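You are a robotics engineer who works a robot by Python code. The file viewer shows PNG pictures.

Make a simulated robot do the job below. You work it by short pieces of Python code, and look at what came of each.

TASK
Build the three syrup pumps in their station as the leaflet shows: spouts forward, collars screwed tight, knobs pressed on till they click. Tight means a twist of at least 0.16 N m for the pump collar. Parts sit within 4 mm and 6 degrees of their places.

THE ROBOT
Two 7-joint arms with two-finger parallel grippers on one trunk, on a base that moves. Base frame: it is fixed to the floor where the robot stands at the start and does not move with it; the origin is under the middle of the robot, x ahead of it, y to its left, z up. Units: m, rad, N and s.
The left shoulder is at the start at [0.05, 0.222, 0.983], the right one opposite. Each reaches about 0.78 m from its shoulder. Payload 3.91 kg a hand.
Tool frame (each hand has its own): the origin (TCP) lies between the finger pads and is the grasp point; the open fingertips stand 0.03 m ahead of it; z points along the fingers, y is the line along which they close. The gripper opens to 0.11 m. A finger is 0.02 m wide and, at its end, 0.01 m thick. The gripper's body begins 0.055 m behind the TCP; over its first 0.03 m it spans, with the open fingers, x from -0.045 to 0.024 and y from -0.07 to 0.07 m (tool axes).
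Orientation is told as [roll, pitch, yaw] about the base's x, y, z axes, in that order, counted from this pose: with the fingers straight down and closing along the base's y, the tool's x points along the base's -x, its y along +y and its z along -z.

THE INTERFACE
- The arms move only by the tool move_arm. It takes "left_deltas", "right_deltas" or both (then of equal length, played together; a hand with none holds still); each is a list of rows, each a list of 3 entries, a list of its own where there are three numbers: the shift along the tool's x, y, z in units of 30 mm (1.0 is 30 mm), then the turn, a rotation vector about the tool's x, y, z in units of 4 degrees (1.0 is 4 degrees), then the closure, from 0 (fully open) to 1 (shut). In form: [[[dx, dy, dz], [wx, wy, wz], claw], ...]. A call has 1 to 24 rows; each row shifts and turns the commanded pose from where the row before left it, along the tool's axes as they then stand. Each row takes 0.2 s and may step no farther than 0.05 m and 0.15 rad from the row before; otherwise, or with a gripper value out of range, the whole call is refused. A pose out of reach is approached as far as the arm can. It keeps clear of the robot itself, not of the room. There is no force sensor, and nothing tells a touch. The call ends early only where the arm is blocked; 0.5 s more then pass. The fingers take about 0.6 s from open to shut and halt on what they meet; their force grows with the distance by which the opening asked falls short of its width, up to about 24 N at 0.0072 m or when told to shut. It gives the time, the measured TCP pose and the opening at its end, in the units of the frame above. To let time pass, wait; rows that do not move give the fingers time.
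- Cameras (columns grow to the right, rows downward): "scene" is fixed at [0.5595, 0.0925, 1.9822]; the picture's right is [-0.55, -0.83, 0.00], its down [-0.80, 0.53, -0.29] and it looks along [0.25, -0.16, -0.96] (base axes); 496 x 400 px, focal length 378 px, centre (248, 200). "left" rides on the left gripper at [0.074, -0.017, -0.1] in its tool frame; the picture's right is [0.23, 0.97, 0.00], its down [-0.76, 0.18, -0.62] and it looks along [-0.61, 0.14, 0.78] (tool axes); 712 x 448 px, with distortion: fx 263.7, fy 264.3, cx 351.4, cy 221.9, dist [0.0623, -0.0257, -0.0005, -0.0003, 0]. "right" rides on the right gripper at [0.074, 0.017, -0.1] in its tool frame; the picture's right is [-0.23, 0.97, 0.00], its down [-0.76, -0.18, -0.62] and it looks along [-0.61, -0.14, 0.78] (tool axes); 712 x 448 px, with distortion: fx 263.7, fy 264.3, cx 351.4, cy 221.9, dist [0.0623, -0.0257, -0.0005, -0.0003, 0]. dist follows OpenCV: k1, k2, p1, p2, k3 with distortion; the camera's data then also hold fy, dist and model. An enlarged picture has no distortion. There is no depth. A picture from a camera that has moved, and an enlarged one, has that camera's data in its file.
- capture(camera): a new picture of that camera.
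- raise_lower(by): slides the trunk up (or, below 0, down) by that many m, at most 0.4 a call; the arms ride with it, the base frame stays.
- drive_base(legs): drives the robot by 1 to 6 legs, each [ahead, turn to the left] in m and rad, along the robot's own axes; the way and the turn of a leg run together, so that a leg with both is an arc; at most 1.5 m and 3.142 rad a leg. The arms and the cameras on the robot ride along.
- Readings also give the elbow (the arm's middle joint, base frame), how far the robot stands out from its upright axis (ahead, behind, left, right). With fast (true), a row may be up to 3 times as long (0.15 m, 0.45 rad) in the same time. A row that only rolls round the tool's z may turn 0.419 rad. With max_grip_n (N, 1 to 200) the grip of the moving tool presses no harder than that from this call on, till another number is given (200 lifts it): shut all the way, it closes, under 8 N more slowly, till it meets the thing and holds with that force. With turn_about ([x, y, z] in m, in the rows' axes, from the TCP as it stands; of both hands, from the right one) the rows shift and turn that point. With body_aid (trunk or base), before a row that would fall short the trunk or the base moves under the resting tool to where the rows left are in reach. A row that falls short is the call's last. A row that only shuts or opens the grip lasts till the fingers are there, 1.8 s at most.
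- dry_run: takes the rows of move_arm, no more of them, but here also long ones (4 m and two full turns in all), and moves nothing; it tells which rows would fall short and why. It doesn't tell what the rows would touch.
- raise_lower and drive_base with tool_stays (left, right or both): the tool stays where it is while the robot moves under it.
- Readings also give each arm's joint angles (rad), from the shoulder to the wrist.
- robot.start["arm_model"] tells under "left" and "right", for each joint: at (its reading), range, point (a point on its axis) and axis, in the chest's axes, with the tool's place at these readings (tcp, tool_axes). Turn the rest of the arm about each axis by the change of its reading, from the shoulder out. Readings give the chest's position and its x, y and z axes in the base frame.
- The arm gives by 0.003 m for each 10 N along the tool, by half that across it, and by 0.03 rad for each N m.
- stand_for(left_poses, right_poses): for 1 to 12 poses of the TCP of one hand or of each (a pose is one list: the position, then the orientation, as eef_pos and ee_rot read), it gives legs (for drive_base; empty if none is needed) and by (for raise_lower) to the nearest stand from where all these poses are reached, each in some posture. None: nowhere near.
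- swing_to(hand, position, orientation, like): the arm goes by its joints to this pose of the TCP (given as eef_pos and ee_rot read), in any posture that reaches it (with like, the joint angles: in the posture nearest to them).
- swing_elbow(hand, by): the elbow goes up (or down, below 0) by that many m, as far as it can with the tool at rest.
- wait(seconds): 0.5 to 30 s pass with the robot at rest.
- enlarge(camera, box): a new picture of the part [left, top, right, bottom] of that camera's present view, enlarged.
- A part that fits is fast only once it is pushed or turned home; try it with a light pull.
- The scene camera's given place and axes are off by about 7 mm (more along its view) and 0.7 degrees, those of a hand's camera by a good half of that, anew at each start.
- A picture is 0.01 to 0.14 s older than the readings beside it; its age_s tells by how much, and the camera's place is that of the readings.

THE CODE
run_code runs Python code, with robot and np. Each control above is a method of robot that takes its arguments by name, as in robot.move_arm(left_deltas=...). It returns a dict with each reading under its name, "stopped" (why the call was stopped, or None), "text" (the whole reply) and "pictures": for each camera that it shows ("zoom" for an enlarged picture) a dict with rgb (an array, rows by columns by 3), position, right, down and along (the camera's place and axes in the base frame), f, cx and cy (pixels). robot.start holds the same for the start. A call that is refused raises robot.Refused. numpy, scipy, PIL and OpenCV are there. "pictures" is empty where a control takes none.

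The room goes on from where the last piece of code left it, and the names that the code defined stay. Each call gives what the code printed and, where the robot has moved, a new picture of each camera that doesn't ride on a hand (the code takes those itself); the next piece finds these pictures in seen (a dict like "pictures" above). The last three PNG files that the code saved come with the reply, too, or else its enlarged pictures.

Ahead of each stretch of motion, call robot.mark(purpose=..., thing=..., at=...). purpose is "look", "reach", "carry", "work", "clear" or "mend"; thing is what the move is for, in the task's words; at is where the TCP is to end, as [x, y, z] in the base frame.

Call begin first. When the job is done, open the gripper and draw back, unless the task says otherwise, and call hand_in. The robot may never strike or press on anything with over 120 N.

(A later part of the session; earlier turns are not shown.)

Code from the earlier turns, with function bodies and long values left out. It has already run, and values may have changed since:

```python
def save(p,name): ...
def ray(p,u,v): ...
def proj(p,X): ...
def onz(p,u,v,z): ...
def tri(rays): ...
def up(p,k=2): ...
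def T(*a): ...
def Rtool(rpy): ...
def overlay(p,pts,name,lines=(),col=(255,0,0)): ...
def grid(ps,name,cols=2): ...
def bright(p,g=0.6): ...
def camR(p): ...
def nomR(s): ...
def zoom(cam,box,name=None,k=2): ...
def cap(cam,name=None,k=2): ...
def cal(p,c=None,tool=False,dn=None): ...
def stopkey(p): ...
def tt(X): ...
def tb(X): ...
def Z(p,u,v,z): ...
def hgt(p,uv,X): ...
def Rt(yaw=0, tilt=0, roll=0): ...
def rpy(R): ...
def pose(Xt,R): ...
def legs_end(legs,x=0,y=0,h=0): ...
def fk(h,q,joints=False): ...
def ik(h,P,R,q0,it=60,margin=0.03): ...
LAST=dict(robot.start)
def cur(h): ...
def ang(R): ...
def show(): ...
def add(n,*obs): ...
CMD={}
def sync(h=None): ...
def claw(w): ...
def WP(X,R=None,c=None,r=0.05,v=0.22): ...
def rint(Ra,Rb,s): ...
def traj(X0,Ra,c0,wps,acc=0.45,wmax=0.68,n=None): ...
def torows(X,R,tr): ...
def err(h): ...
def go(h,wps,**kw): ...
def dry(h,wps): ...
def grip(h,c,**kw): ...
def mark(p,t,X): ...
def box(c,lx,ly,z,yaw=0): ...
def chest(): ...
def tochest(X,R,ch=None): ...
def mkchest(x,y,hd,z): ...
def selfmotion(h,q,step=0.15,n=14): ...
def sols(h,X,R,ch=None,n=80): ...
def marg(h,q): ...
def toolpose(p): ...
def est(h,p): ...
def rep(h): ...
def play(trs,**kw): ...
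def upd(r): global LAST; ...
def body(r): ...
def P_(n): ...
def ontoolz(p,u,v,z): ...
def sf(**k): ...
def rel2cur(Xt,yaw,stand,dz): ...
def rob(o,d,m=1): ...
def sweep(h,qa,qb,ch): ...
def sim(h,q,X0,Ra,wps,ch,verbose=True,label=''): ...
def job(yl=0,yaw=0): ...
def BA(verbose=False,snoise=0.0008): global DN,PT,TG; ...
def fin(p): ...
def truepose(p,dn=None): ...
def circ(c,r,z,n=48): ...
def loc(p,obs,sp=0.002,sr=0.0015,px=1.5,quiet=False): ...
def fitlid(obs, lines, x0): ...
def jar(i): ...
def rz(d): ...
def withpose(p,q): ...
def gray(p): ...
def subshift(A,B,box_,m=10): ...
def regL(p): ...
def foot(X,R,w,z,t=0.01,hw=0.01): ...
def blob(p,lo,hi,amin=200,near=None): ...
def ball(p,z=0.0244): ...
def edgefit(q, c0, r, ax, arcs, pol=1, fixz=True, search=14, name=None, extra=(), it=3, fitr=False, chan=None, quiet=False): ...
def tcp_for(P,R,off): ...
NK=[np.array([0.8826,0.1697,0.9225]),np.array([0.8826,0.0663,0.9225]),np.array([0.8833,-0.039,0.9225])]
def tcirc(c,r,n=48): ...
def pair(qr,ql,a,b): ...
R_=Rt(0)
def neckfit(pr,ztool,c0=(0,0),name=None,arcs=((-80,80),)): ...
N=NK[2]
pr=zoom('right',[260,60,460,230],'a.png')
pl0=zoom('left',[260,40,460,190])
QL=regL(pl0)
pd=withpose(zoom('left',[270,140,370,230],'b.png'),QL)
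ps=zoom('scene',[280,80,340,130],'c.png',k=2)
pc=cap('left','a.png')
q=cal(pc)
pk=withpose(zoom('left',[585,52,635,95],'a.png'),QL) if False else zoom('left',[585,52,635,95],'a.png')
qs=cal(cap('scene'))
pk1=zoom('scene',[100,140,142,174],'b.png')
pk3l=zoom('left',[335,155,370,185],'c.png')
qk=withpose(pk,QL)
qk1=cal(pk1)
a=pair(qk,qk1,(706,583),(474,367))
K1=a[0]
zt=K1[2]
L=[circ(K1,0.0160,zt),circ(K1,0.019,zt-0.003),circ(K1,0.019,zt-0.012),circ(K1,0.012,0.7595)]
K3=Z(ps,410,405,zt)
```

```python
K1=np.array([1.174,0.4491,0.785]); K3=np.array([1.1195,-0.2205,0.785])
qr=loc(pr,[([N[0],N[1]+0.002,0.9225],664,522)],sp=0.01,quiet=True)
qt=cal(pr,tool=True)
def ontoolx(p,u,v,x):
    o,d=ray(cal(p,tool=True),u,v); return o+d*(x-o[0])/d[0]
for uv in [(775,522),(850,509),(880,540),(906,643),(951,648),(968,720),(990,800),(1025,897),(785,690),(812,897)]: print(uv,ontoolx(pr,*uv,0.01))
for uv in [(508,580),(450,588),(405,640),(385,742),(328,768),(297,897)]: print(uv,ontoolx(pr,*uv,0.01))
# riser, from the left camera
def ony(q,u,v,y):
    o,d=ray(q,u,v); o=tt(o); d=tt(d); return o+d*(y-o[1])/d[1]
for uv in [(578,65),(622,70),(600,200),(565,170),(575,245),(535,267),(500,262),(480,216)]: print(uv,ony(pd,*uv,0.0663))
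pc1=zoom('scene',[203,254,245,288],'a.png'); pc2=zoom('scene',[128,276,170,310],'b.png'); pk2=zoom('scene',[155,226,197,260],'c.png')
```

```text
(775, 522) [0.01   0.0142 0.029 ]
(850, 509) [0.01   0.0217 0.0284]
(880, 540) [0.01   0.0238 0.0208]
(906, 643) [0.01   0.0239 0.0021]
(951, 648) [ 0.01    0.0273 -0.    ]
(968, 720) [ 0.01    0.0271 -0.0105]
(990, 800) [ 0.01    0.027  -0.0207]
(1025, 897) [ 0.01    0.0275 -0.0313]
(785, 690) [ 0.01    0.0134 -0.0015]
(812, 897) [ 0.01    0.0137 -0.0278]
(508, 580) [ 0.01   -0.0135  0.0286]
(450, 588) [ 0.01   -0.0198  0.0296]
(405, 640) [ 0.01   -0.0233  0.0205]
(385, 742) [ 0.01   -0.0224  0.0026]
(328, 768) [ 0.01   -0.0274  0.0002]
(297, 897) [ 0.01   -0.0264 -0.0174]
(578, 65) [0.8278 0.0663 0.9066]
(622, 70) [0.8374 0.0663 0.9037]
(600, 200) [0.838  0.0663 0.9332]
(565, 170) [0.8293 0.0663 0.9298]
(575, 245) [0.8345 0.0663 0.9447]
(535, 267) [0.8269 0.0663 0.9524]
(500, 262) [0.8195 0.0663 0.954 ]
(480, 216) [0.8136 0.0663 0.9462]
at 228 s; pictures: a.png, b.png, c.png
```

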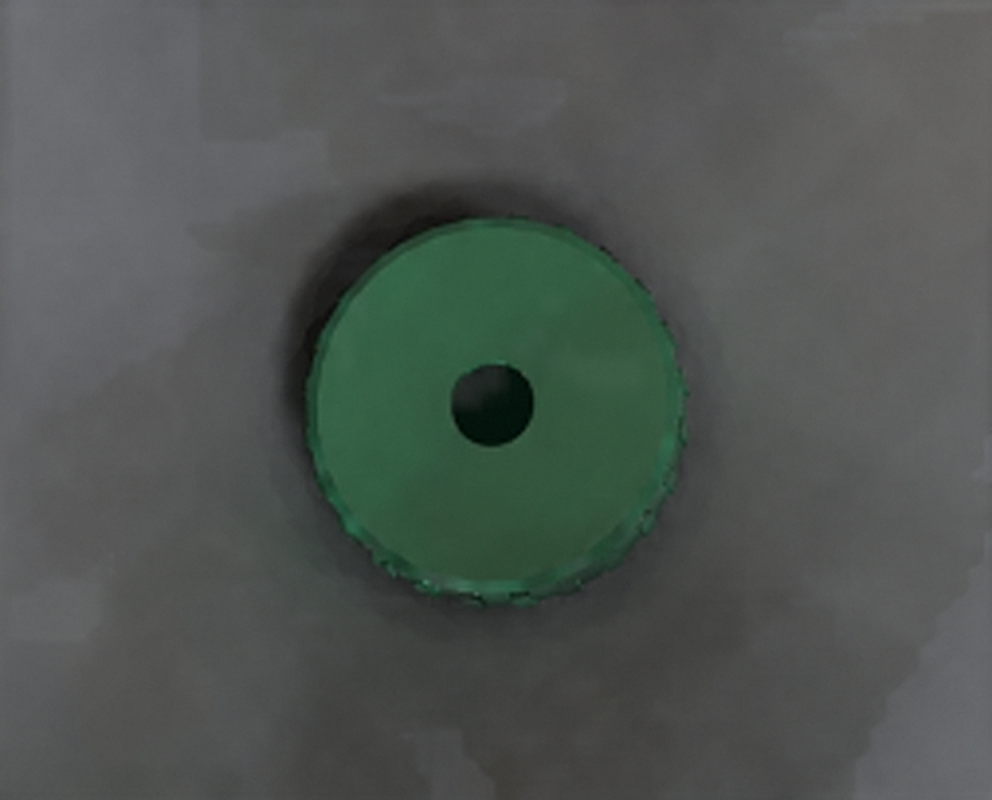

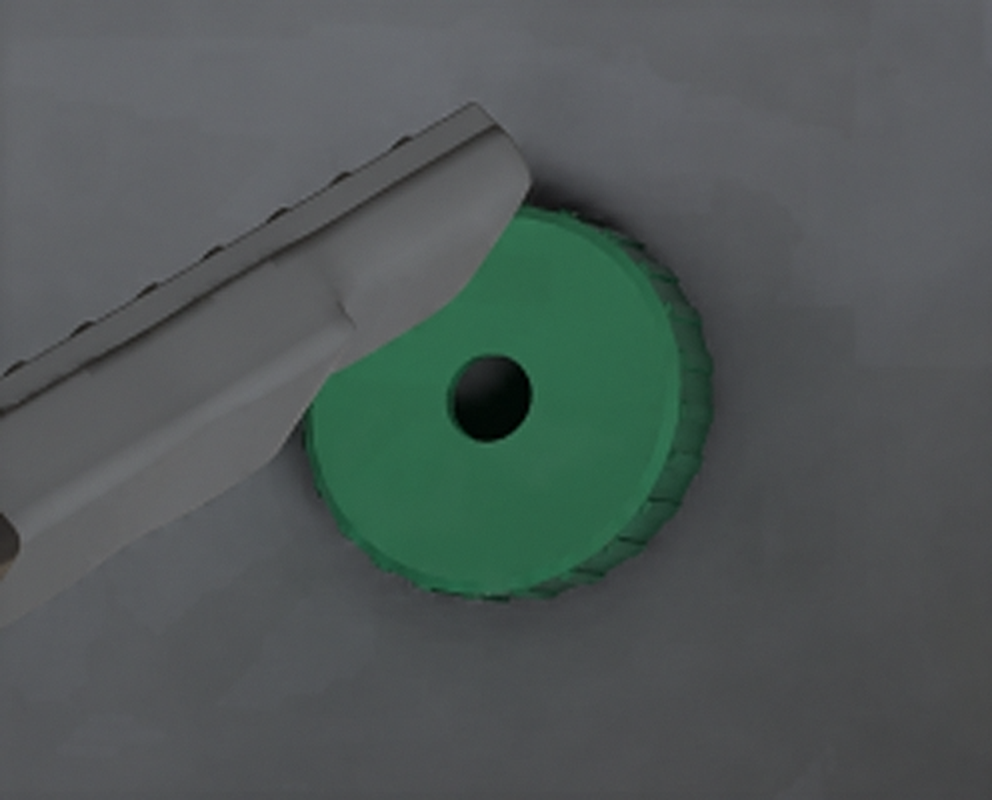

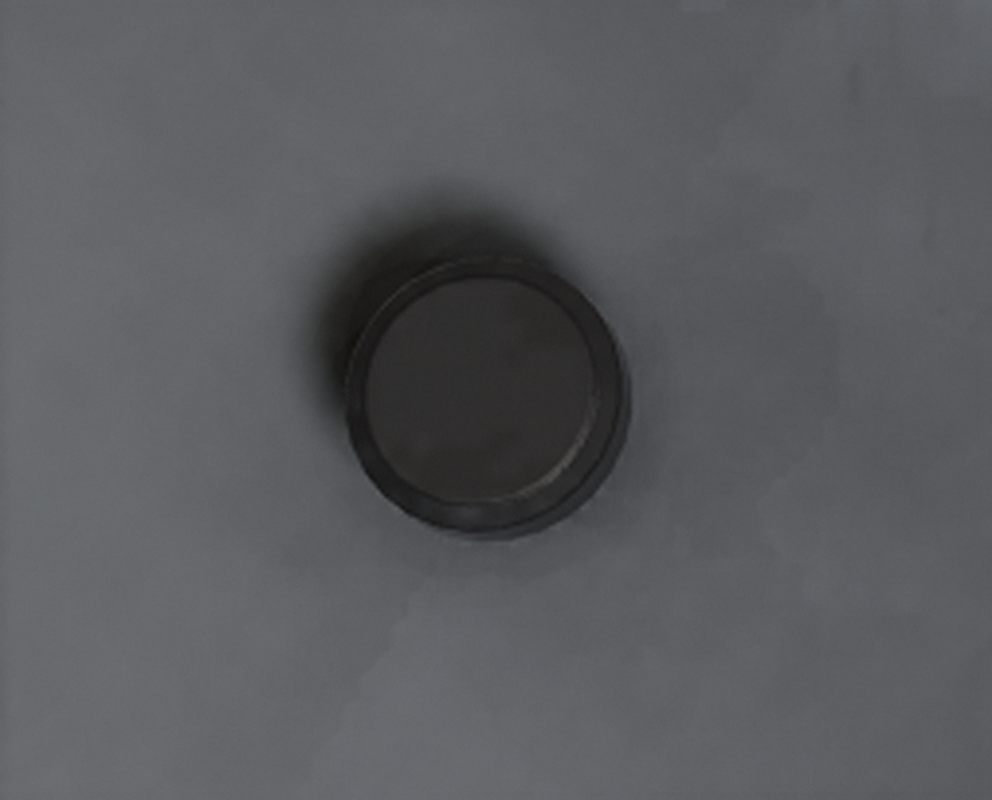

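```python
C1=Z(pc1,493,403,0.78); C2=Z(pc2,489,398,0.78); K2=Z(pk2,481,389,0.785); print(C1,C2,K2)
print('collar r',np.linalg.norm(Z(pc1,307,410,0.777)-Z(pc1,688,410,0.777))/2,'hole',np.linalg.norm(Z(pc1,451,405,0.78)-Z(pc1,534,405,0.78)))
NK[2]=np.array([0.8833,-0.037]+list(NK[2][2:])); N=NK[2]
X0=CMD['right'][0]
for yw in (0,60,100):
    w=[WP([X0[0],X0[1],1.022],R_,r=0.008,v=0.12),WP([0.80,0.06,1.025],Rt(yw*0.4),r=0.06,c=claw(0.07)),WP([0.69,0.225,0.96],Rt(yw*0.9),r=0.06),WP([C1[0],C1[1],0.86],Rt(yw),r=0.02),WP([C1[0],C1[1],0.795],Rt(yw),v=0.1)]
    q=sim('right',LAST['right_joint angles'],*CMD['right'],w,None)
    dry('right',w)
```

```text
[0.6751 0.2497 0.78  ] [0.6965 0.4903 0.78  ] [0.8158 0.3637 0.785 ]
collar r 0.02554898763029752 hole 0.011105828755579783
 [ 0.882 -0.038  1.022] [ 1.53  1.18 -1.35  1.98  1.63 -1.74  1.26] ok margin 0.27 j6 dq 0.04
 [0.8   0.06  1.025] [ 1.55  0.88 -1.36  2.13  1.67 -1.74  1.71] ok margin 0.27 j6 dq 0.15
 [0.69  0.225 0.96 ] [ 1.47  0.22 -1.52  1.89  1.48 -1.63  2.12] ok margin 0.28 j6 dq 0.14
 [0.675 0.25  0.86 ] [ 1.3   0.12 -1.68  1.73  1.28 -1.48  2.11] ok margin 0.39 j6 dq 0.07
 [0.675 0.25  0.795] [ 1.2   0.1  -1.78  1.62  1.18 -1.37  2.07] ok margin 0.50 j2 dq 0.04
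16 rows: every row is in reach
 [ 0.882 -0.038  1.022] [ 1.53  1.18 -1.35  1.98  1.63 -1.74  1.26] ok margin 0.27 j6 dq 0.04
 [0.8   0.06  1.025] [ 1.55  0.88 -1.36  2.13  1.66 -1.74  1.3 ] ok margin 0.26 j6 dq 0.10
 [0.69  0.225 0.96 ] [ 1.46  0.22 -1.51  1.89  1.48 -1.64  1.18] ok margin 0.27 j6 dq 0.14
 [0.675 0.25  0.86 ] [ 1.3   0.12 -1.68  1.74  1.28 -1.48  1.06] ok margin 0.39 j6 dq 0.06
 [0.675 0.25  0.795] [ 1.2   0.1  -1.78  1.63  1.18 -1.37  1.02] ok margin 0.50 j2 dq 0.04
16 rows: every row is in reach
 [ 0.882 -0.038  1.022] [ 1.53  1.18 -1.35  1.98  1.63 -1.74  1.26] ok margin 0.27 j6 dq 0.04
 [0.8   0.06  1.025] [ 1.55  0.88 -1.35  2.13  1.66 -1.75  1.02] ok margin 0.26 j6 dq 0.07
 [0.69  0.225 0.96 ] [ 1.46  0.22 -1.51  1.89  1.48 -1.64  0.55] ok margin 0.27 j6 dq 0.10
 [0.675 0.25  0.86 ] [ 1.3   0.12 -1.68  1.74  1.28 -1.48  0.36] ok margin 0.39 j6 dq 0.06
 [0.675 0.25  0.795] [ 1.2   0.1  -1.78  1.63  1.18 -1.36  0.32] ok margin 0.50 j2 dq 0.04
20 rows: every row is in reach
at 228 s; pictures: scene
```

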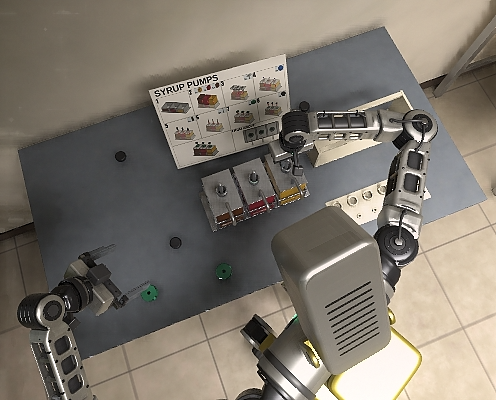

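```python
yw=90
mark('reach','pump collar 1',[C1[0],C1[1],0.794])
w=[WP([X0[0],X0[1],1.022],R_,r=0.008,v=0.12),WP([0.80,0.06,1.025],Rt(yw*0.35),r=0.06,c=claw(0.068)),WP([0.69,0.225,0.95],Rt(yw*0.8),r=0.06),WP([C1[0],C1[1],0.86],Rt(yw),r=0.02),WP([C1[0],C1[1],0.825],Rt(yw),v=0.1)]
go('right',w)
pr=zoom('right',[260,60,460,230],'a.png')
overlay(cal(pr),[],'a.png',[circ(C1,0.0055,0.78),circ(C1,0.0245,0.779),circ(C1,0.0255,0.7595)])
```

```text
right [0.6729 0.2504 0.8255] [ 0.    0.29 90.15] open 0.0677 | err mm [-2.1  0.7  0.5] mrad [-5.  -0.   2.7] q [ 1.27  0.1  -1.76  1.69  1.25 -1.4   0.53] t 231.2
at 231 s; pictures: scene, a.png
```

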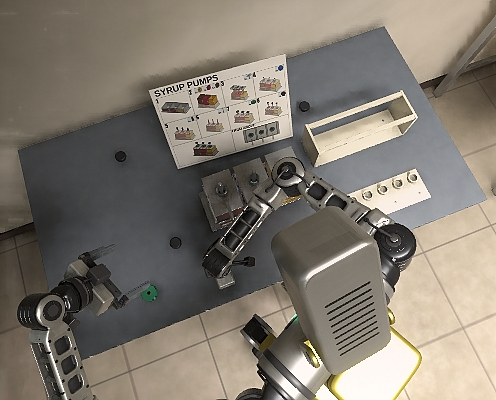

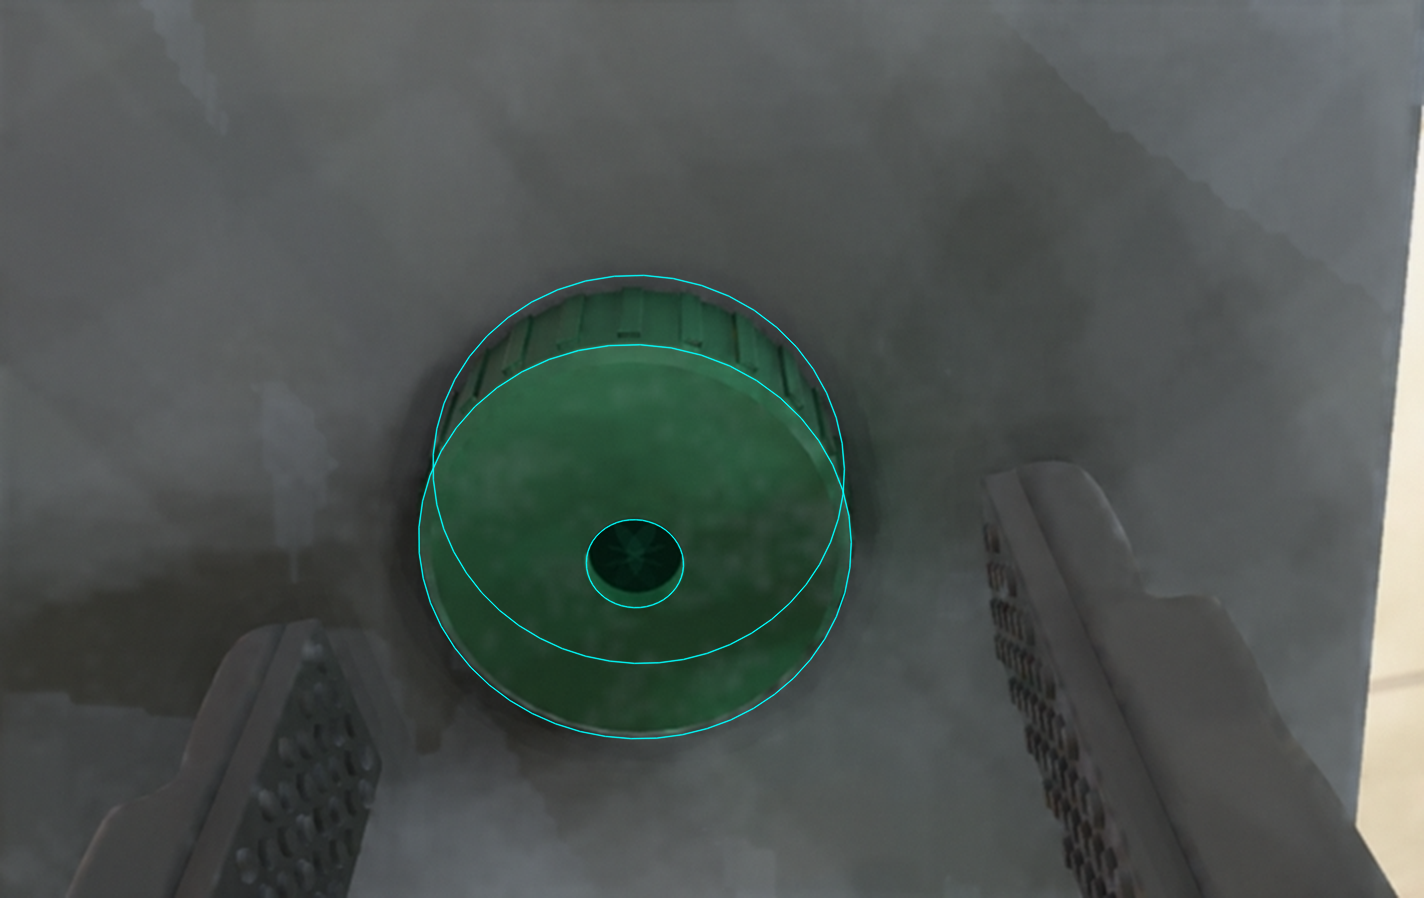

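```python
print(ontoolz(pr,635,563,0.0455))
go('right',[WP([C1[0]+0.0008,C1[1]-0.0002,0.794],Rt(90),v=0.08)])
grip('right',1.0,max_grip_n=12)
pr=zoom('right',[260,60,460,230],'a.png')
```

```text
[ 0.0004 -0.0029  0.0455]
right [0.6751 0.249  0.7941] [ 0.    0.29 90.04] open 0.0677 | err mm [-0.8 -0.4  0.1] mrad [-5.  -0.   0.7] q [ 1.22  0.09 -1.8   1.63  1.2  -1.35  0.5 ] t 232.1
right [0.6751 0.2491 0.7942] [ 0.    0.23 90.04] open 0.0495 | err mm [-0.8 -0.3  0.2] mrad [-4.  -0.   0.7] q [ 1.22  0.09 -1.8   1.63  1.2  -1.35  0.51] t 233.3
at 233 s; pictures: scene, a.png
```

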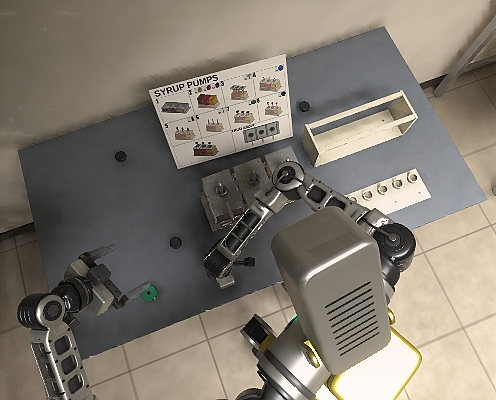

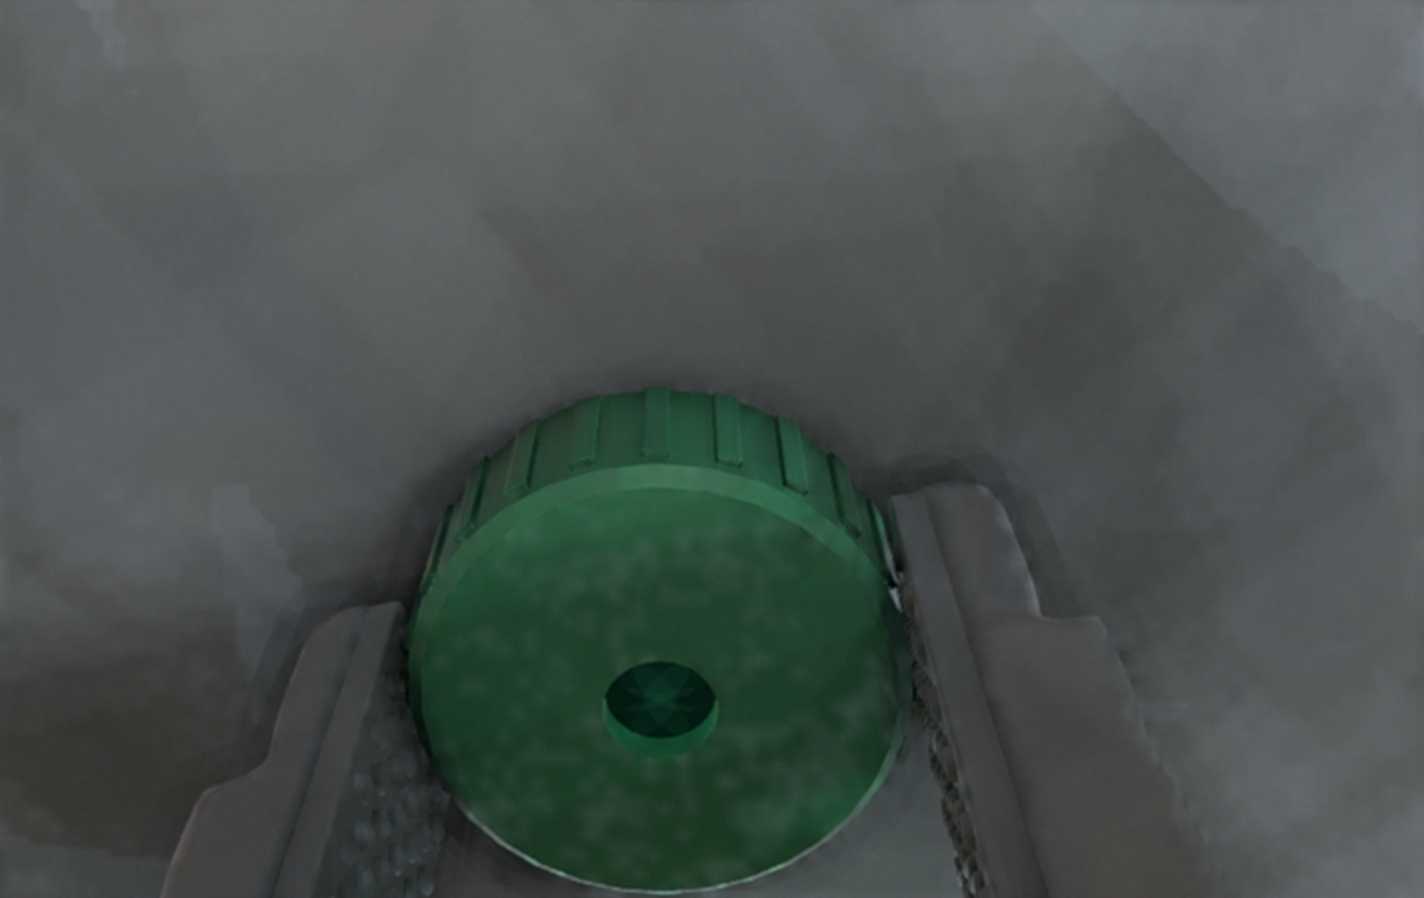

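```python
qt=cal(pr,tool=True)
c=edgefit(qt,[0,0,0.0145],0.0055,np.eye(3),((-70,70),),pol=1,fixz=True,name='a.png',extra=[tcirc([0,0,0.016],0.0245),tcirc([0,0,0.0145],0.023),tcirc([0,0,0.033],0.025)])
print(ontoolz(pr,661,709,0.0145))
X0=CMD['right'][0]
w=[WP([X0[0],X0[1],0.85],Rt(93),r=0.03,v=0.12),WP([0.715,0.17,1.0],Rt(135),r=0.06),WP([0.82,0.02,1.04],Rt(180),r=0.06),WP([N[0],N[1],1.036],Rt(208),r=0.012),WP([N[0],N[1],1.016],Rt(210),v=0.05)]
q=sim('right',LAST['right_joint angles'],*CMD['right'],w,None)
dry('right',w)
```

```text
circle [0.0001 0.0003 0.0145] r 0.0055 med res 0.23
[0.0002 0.0004 0.0145]
 [0.676 0.249 0.85 ] [ 1.32  0.12 -1.72  1.73  1.29 -1.44  0.49] ok margin 0.50 j2 dq 0.03
 [0.715 0.17  1.   ] [ 1.61  0.43 -1.51  2.05  1.64 -1.62 -0.27] ok margin 0.38 j6 dq 0.13
 [0.82 0.02 1.04] [ 1.63  1.03 -1.39  2.13  1.72 -1.75 -1.56] ok margin 0.26 j6 dq 0.22
 [ 0.883 -0.037  1.036] [ 1.6   1.18 -1.39  1.97  1.66 -1.76 -2.37] ok margin 0.25 j6 dq 0.20
 [ 0.883 -0.037  1.016] [ 1.56  1.19 -1.41  1.98  1.63 -1.71 -2.41] ok margin 0.26 j6 dq 0.02
19 rows: every row is in reach
at 233 s; pictures: scene, a.png
```

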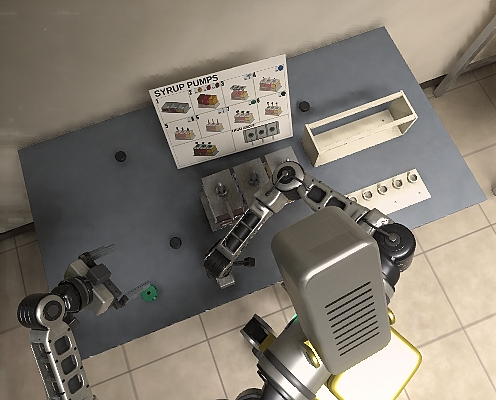

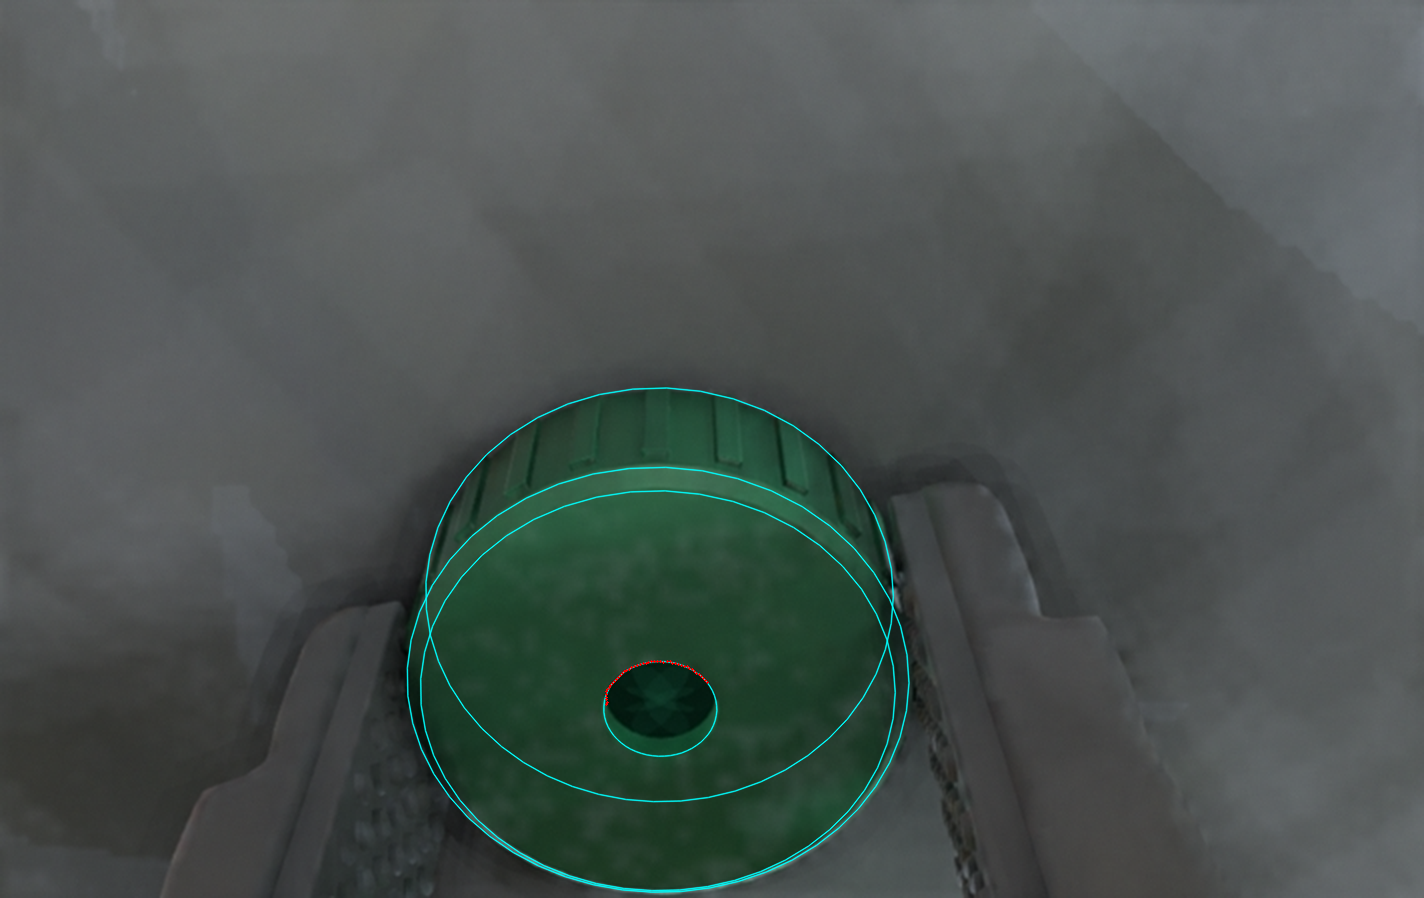

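```python
mark('carry','pump collar 1',[N[0],N[1],0.95])
go('right',w)
pr=zoom('right',[260,60,460,230],'a.png')
overlay(cal(pr),[],'a.png',[circ(N,0.016,0.9225),circ(N,0.016,0.8986),circ(N,0.005,0.975)])
pl0=zoom('left',[260,40,460,190]); QL=regL(pl0)
pd=withpose(zoom('left',[275,150,350,210]),QL)
overlay(pd,[],'b.png',[circ(N,0.016,0.9225),circ(N,0.005,0.9745),circ(N,0.025,0.982),circ(N,0.0245,1.0)])
```

```text
right [ 0.8819 -0.0361  1.0158] [  -0.17    0.06 -149.92] open 0.0495 | err mm [-1.4  0.9 -0.2] mrad [3.1 0.6 1.5] q [ 1.52  1.18 -1.37  1.98  1.62 -1.72 -2.4 ] t 237.6
left shift px [ 0.31 -0.7   0.97]
at 238 s; pictures: scene, a.png, b.png
```

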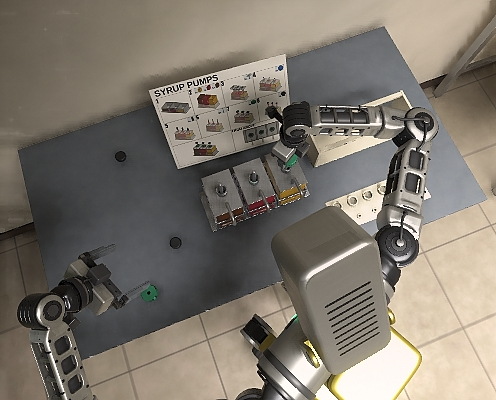

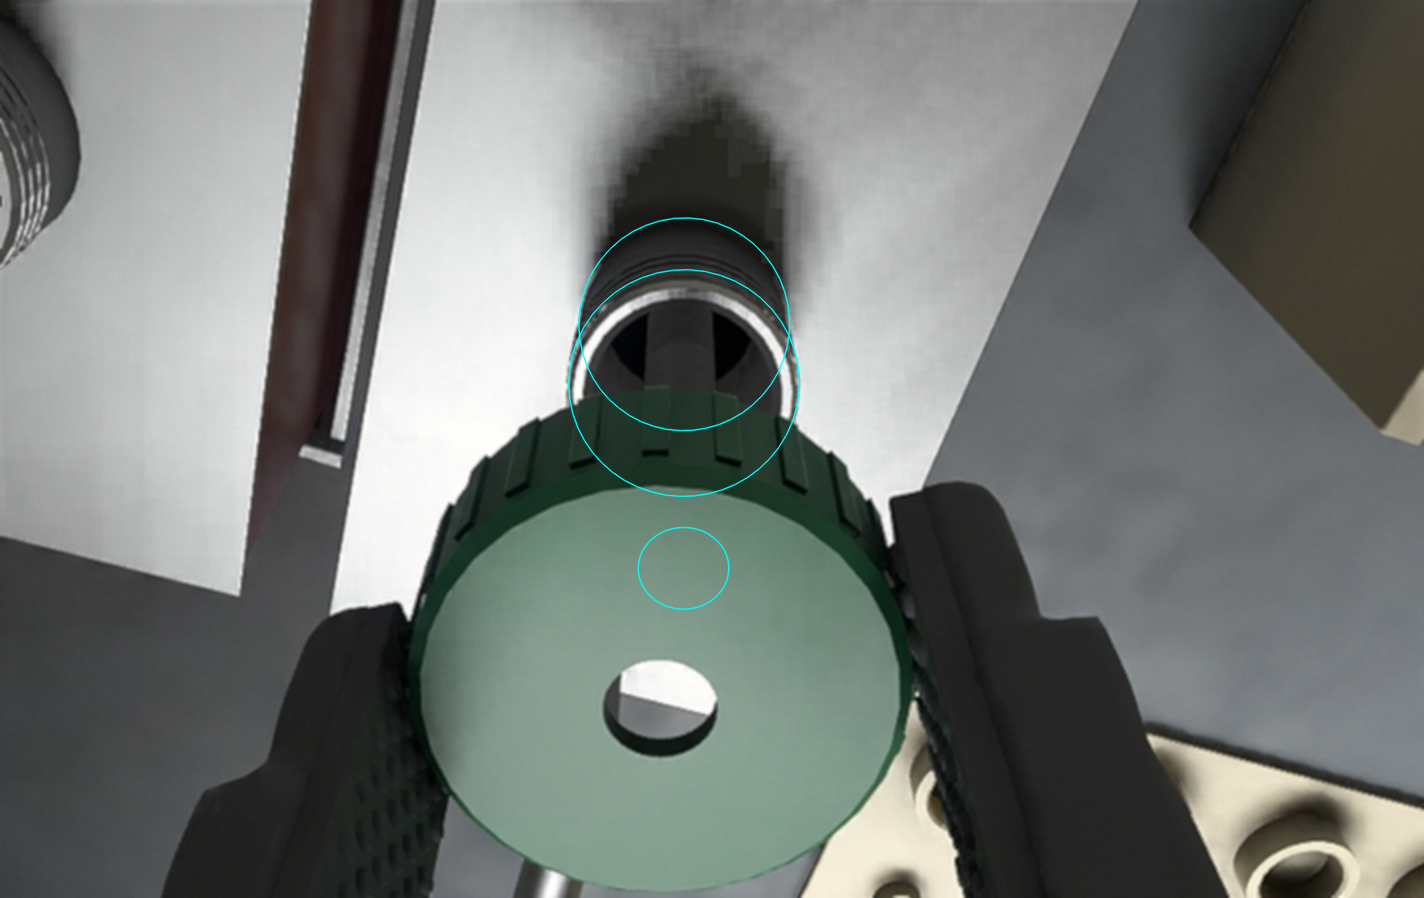

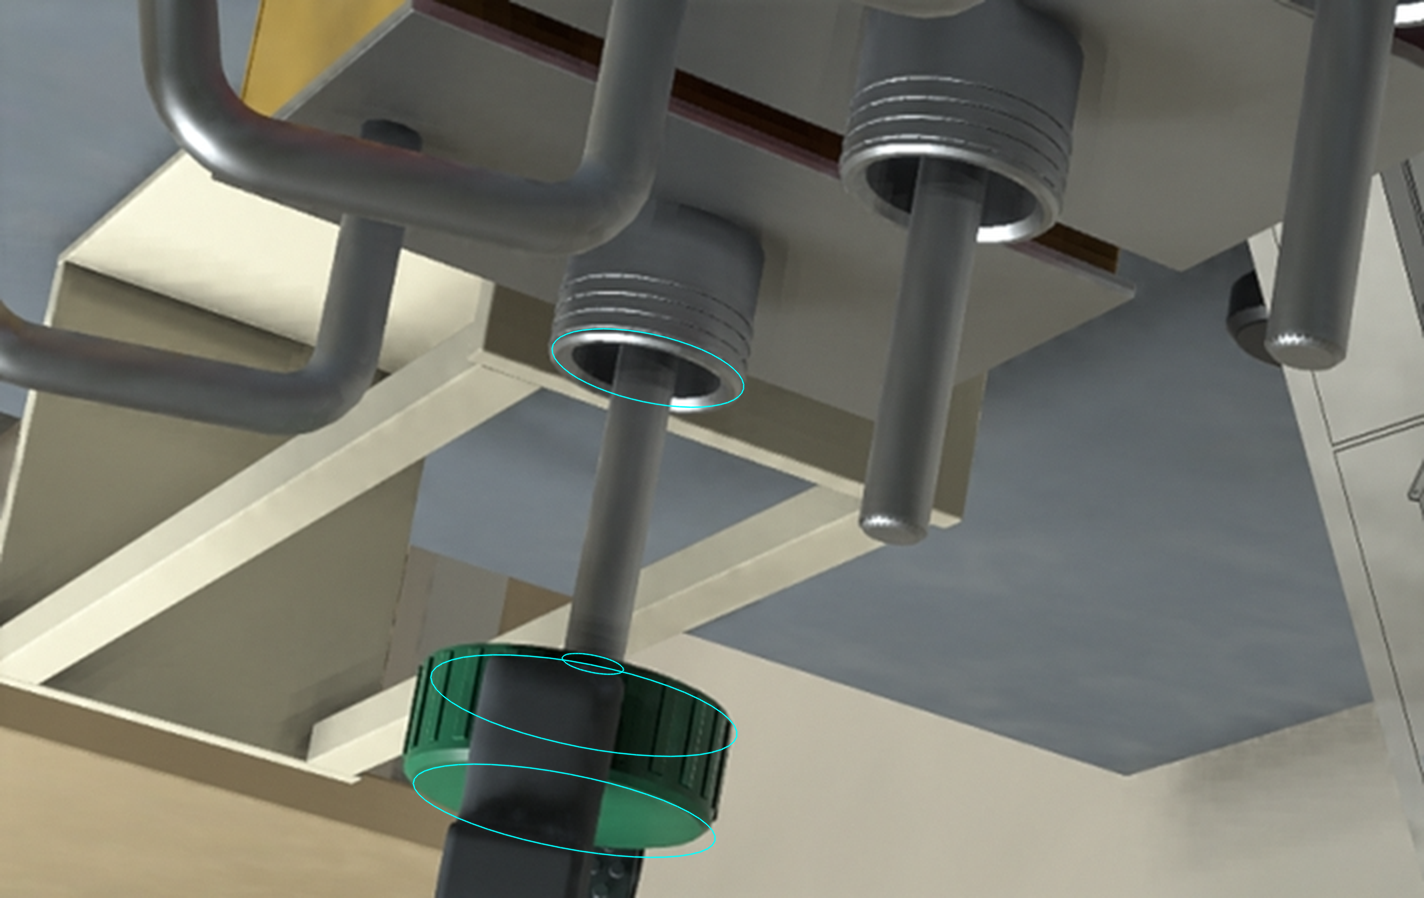

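```python
def lateral(q,X,u,v):
    # offset (mm, table axes) from X to the ray through (u,v)
    o,d=ray(q,u,v); o=tt(o); d=tt(d); X=np.array(X); return (o+d*((X-o)@d)-X)*1000
print('neck in tool',ontoolz(pr,683,391,0.0922))
qr=loc(pr,[([N[0],N[1],0.9225],683,391)],sp=0.003)
Xt,Rr=truepose(pr); Cc=Xt+tt(Rr@np.array([0.0002,0.0003,0.016])); print('collar top rim centre',Cc)
print('collar in left view',lateral(pd,Cc,557,799))
print('rod top in left view',lateral(pd,[N[0],N[1],0.969],600,635),'neck',lateral(pd,[N[0],N[1],0.9225],648,370))
print('rod at neck in right view',lateral(qr,[N[0],N[1],0.9225],680.5,385))
```

```text
neck in tool [0.001  0.0031 0.0922]
loc right TCP [ 0.881  -0.0353  1.0148] [  -0.3     0.08 -149.88] shift mm [ 0.3  0.  -0.1] mrad [ 0. -0.  0.] res px [ 0. -0.]
collar top rim centre [ 0.8813 -0.0354  0.9988]
collar in left view [-0.2608 -0.0897 -0.0477]
rod top in left view [0.3842 0.008  0.4484] neck [ 0.1219 -0.0479  0.2397]
rod at neck in right view [ 0.6021  0.5523 -0.2824]
at 238 s; pictures: none, as the robot has not moved
```

```python
go('right',[WP([0.8842,-0.0376,1.008],Rt(210),v=0.03,r=0.002),WP([0.8842,-0.0376,0.9965],Rt(210),v=0.03)])
pr=zoom('right',[260,60,460,230],'a.png')
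overlay(cal(pr),[],'a.png',[circ(N,0.016,0.9225),circ(N,0.016,0.8986),circ(N,0.004,0.975)])
pl0=zoom('left',[260,40,460,190]); QL=regL(pl0)
pd=withpose(zoom('left',[275,150,350,210]),QL)
overlay(pd,[],'b.png',[circ(N,0.016,0.9225),circ(N,0.005,0.955),circ(N,0.025,0.9625),circ(N,0.0245,0.9805)])
```

```text
right [ 0.8844 -0.0357  0.9971] [  -0.17    0.06 -149.92] open 0.0495 | err mm [0.2 1.9 0.6] mrad [3.1 0.6 1.5] q [ 1.48  1.19 -1.39  1.99  1.58 -1.67 -2.41] t 238.8
left shift px [ 0.21 -0.74  0.98]
at 239 s; pictures: scene, a.png, b.png
```

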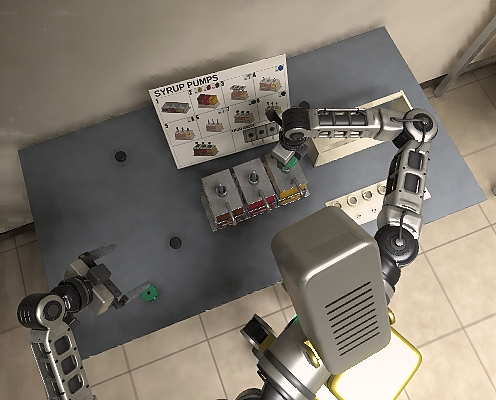

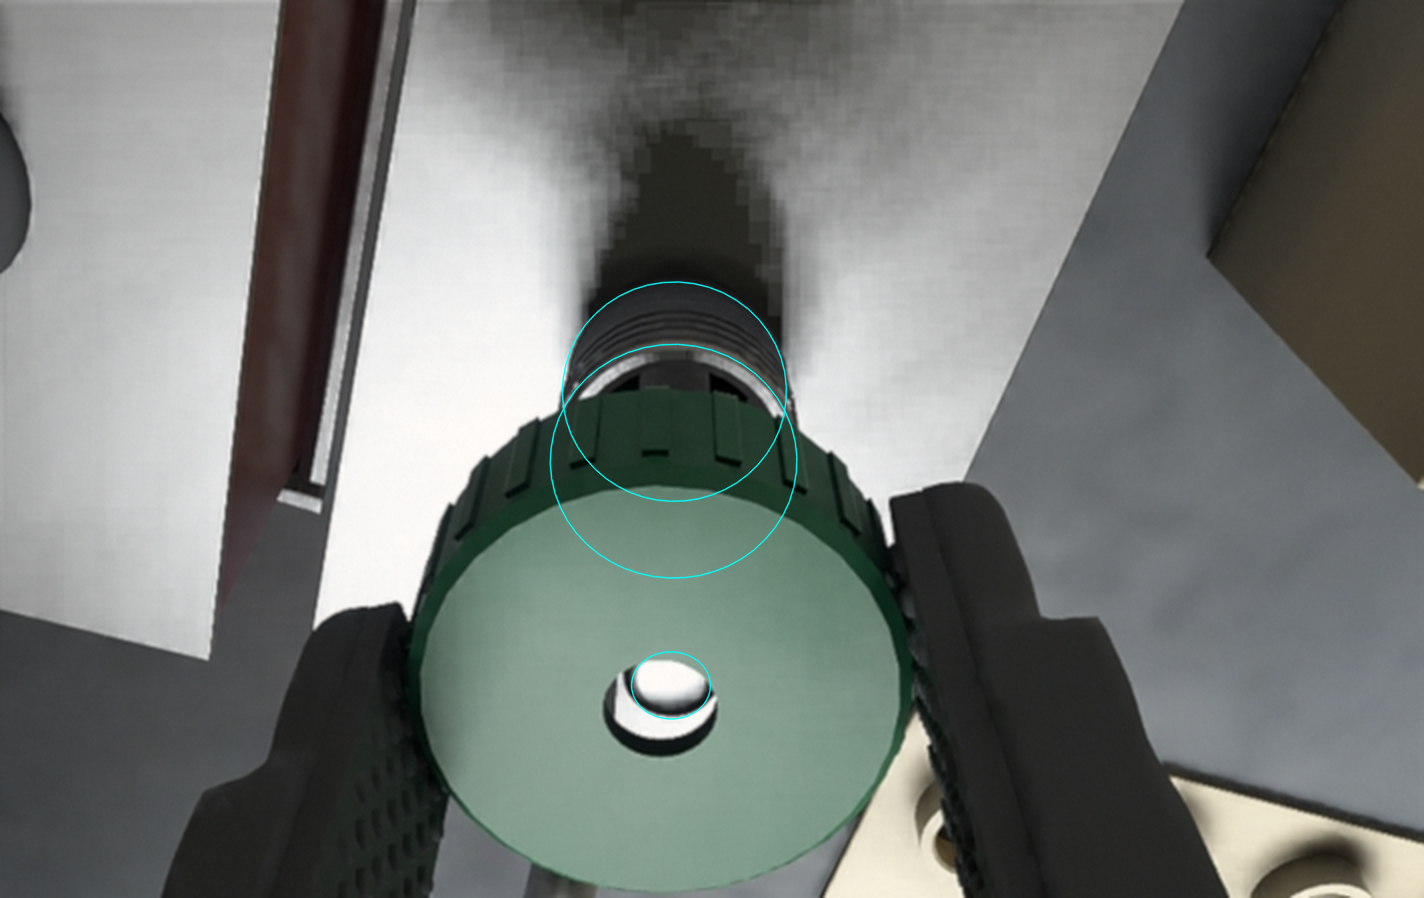

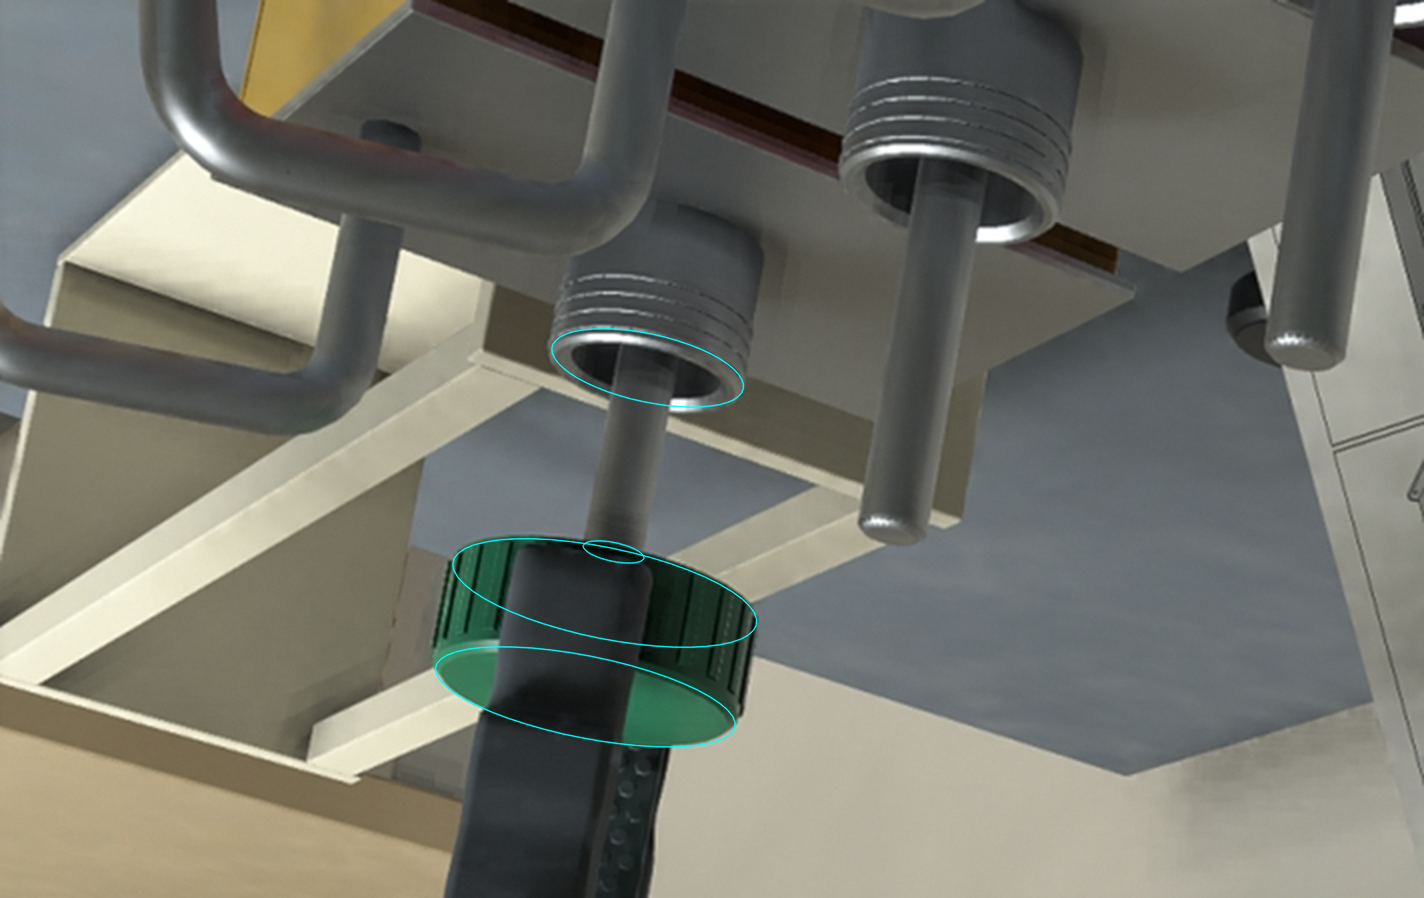

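```python
print(ontoolz(pr,673,674,0.0215))
X=np.array([0.8846,-0.0384])
go('right',[WP([X[0],X[1],0.9945],Rt(210),v=0.012,r=0.001),WP([X[0],X[1],0.986],Rt(210),v=0.02,r=0.002),WP([0.8838,-0.0378,0.9595],Rt(210),v=0.04)])
pr=zoom('right',[260,60,460,230],'a.png')
pl0=zoom('left',[260,40,460,190]); QL=regL(pl0)
pd=withpose(zoom('left',[275,150,350,210]),QL)
overlay(pd,[],'b.png',[circ(N,0.016,0.9225),circ(N,0.005,0.9745),circ(N,0.025,0.9255),circ(N,0.0245,0.9435)])
```

```text
[-0.0004  0.0014  0.0215]
right [ 0.884 -0.037  0.96 ] [  -0.17    0.06 -149.92] open 0.0495 | err mm [0.2 0.8 0.5] mrad [3.1 0.6 1.5] q [ 1.49  1.2  -1.51  1.99  1.54 -1.57 -2.42] t 240.6
left shift px [ 0.26 -0.95  0.98]
at 241 s; pictures: scene, a.png, b.png
```

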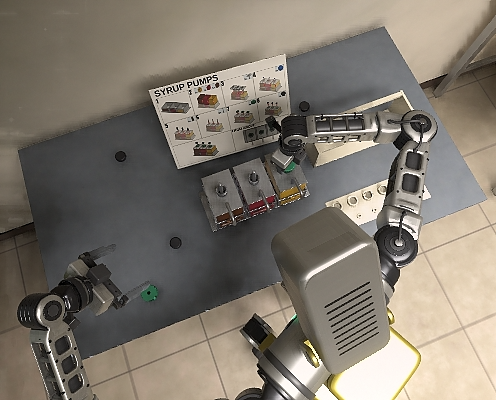

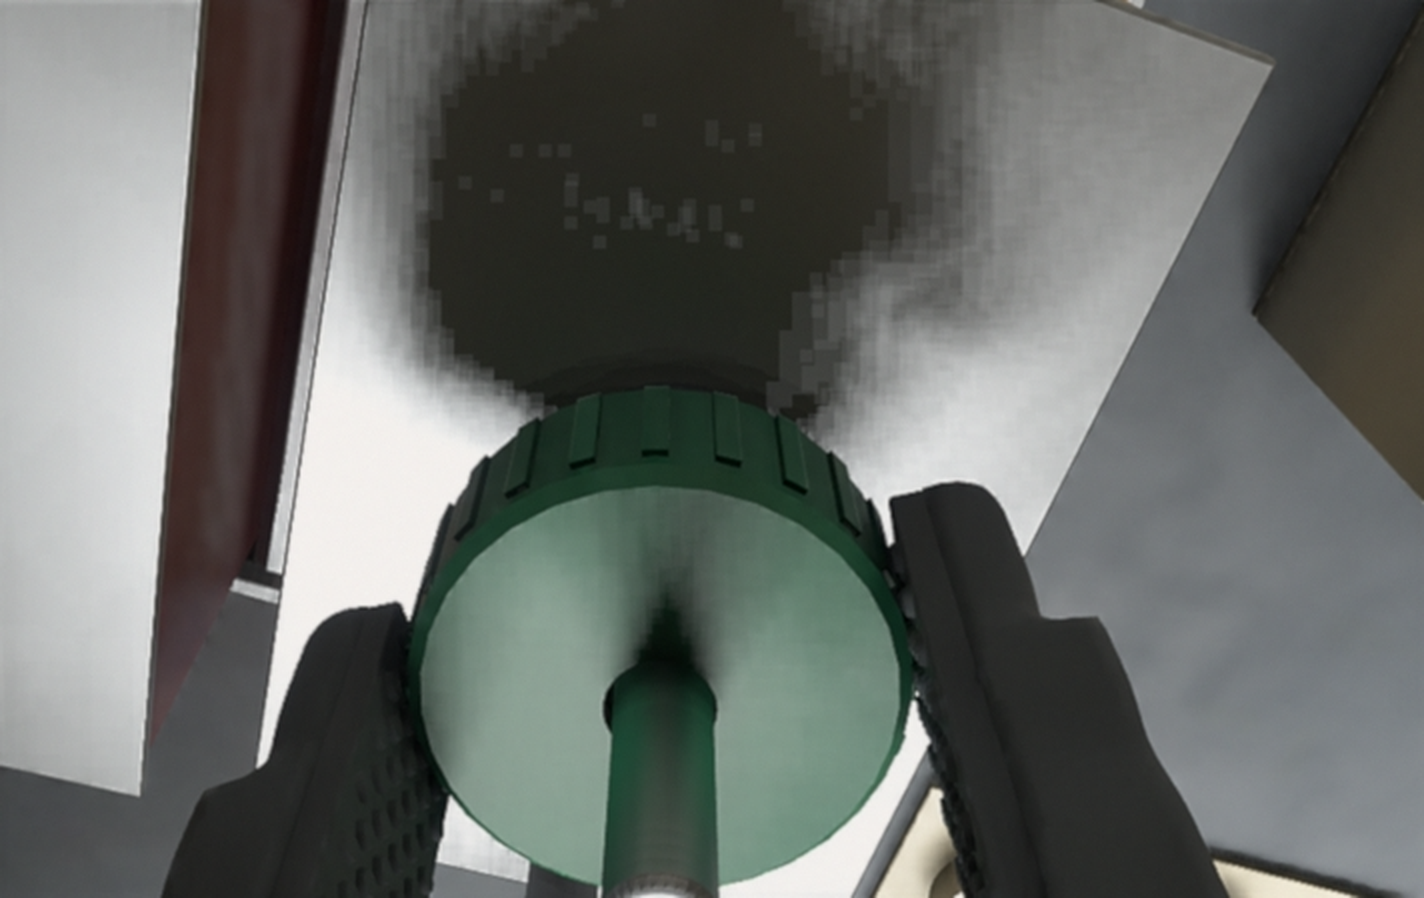

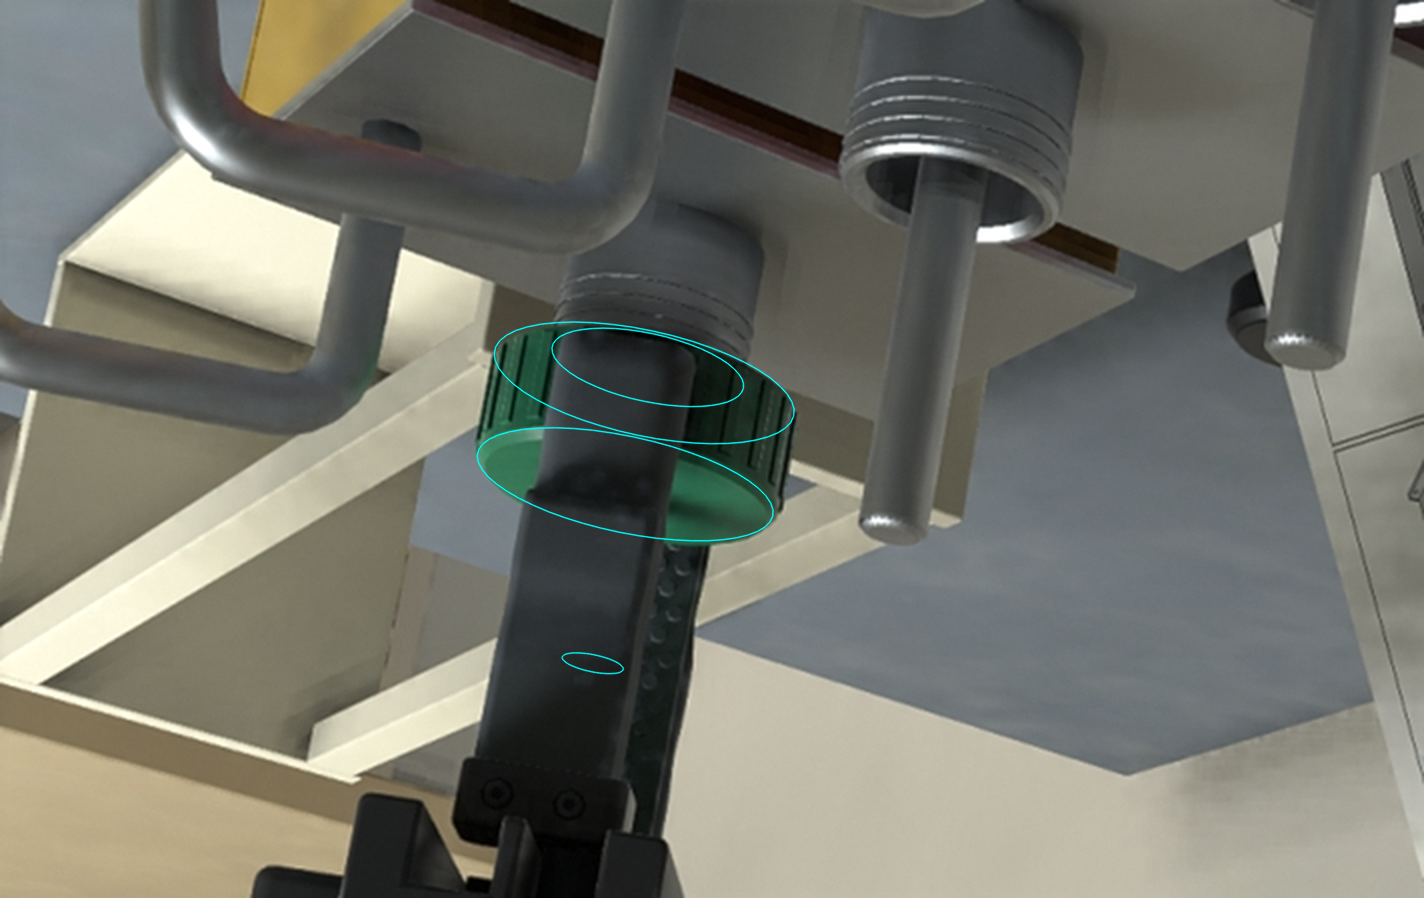

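```python
go('right',[WP([0.8836,-0.0376,0.947],Rt(210),v=0.025)])
pr=zoom('right',[260,60,460,230],'a.png')
pl0=zoom('left',[260,40,460,190]); QL=regL(pl0)
pd=withpose(zoom('left',[285,150,345,190]),QL)
overlay(pd,[],'b.png',[circ(N,0.025,0.913),circ(N,0.0245,0.931)])
```

```text
right [ 0.8854 -0.0375  0.9542] [  -0.11    0.29 -149.92] open 0.0495 | err mm [1.8 0.1 7.2] mrad [ 4.2 -3.3  1.5] q [ 1.48  1.2  -1.51  1.98  1.52 -1.55 -2.42] t 241.6
left shift px [ 1.05 -1.37  0.97]
at 242 s; pictures: scene, a.png, b.png
```

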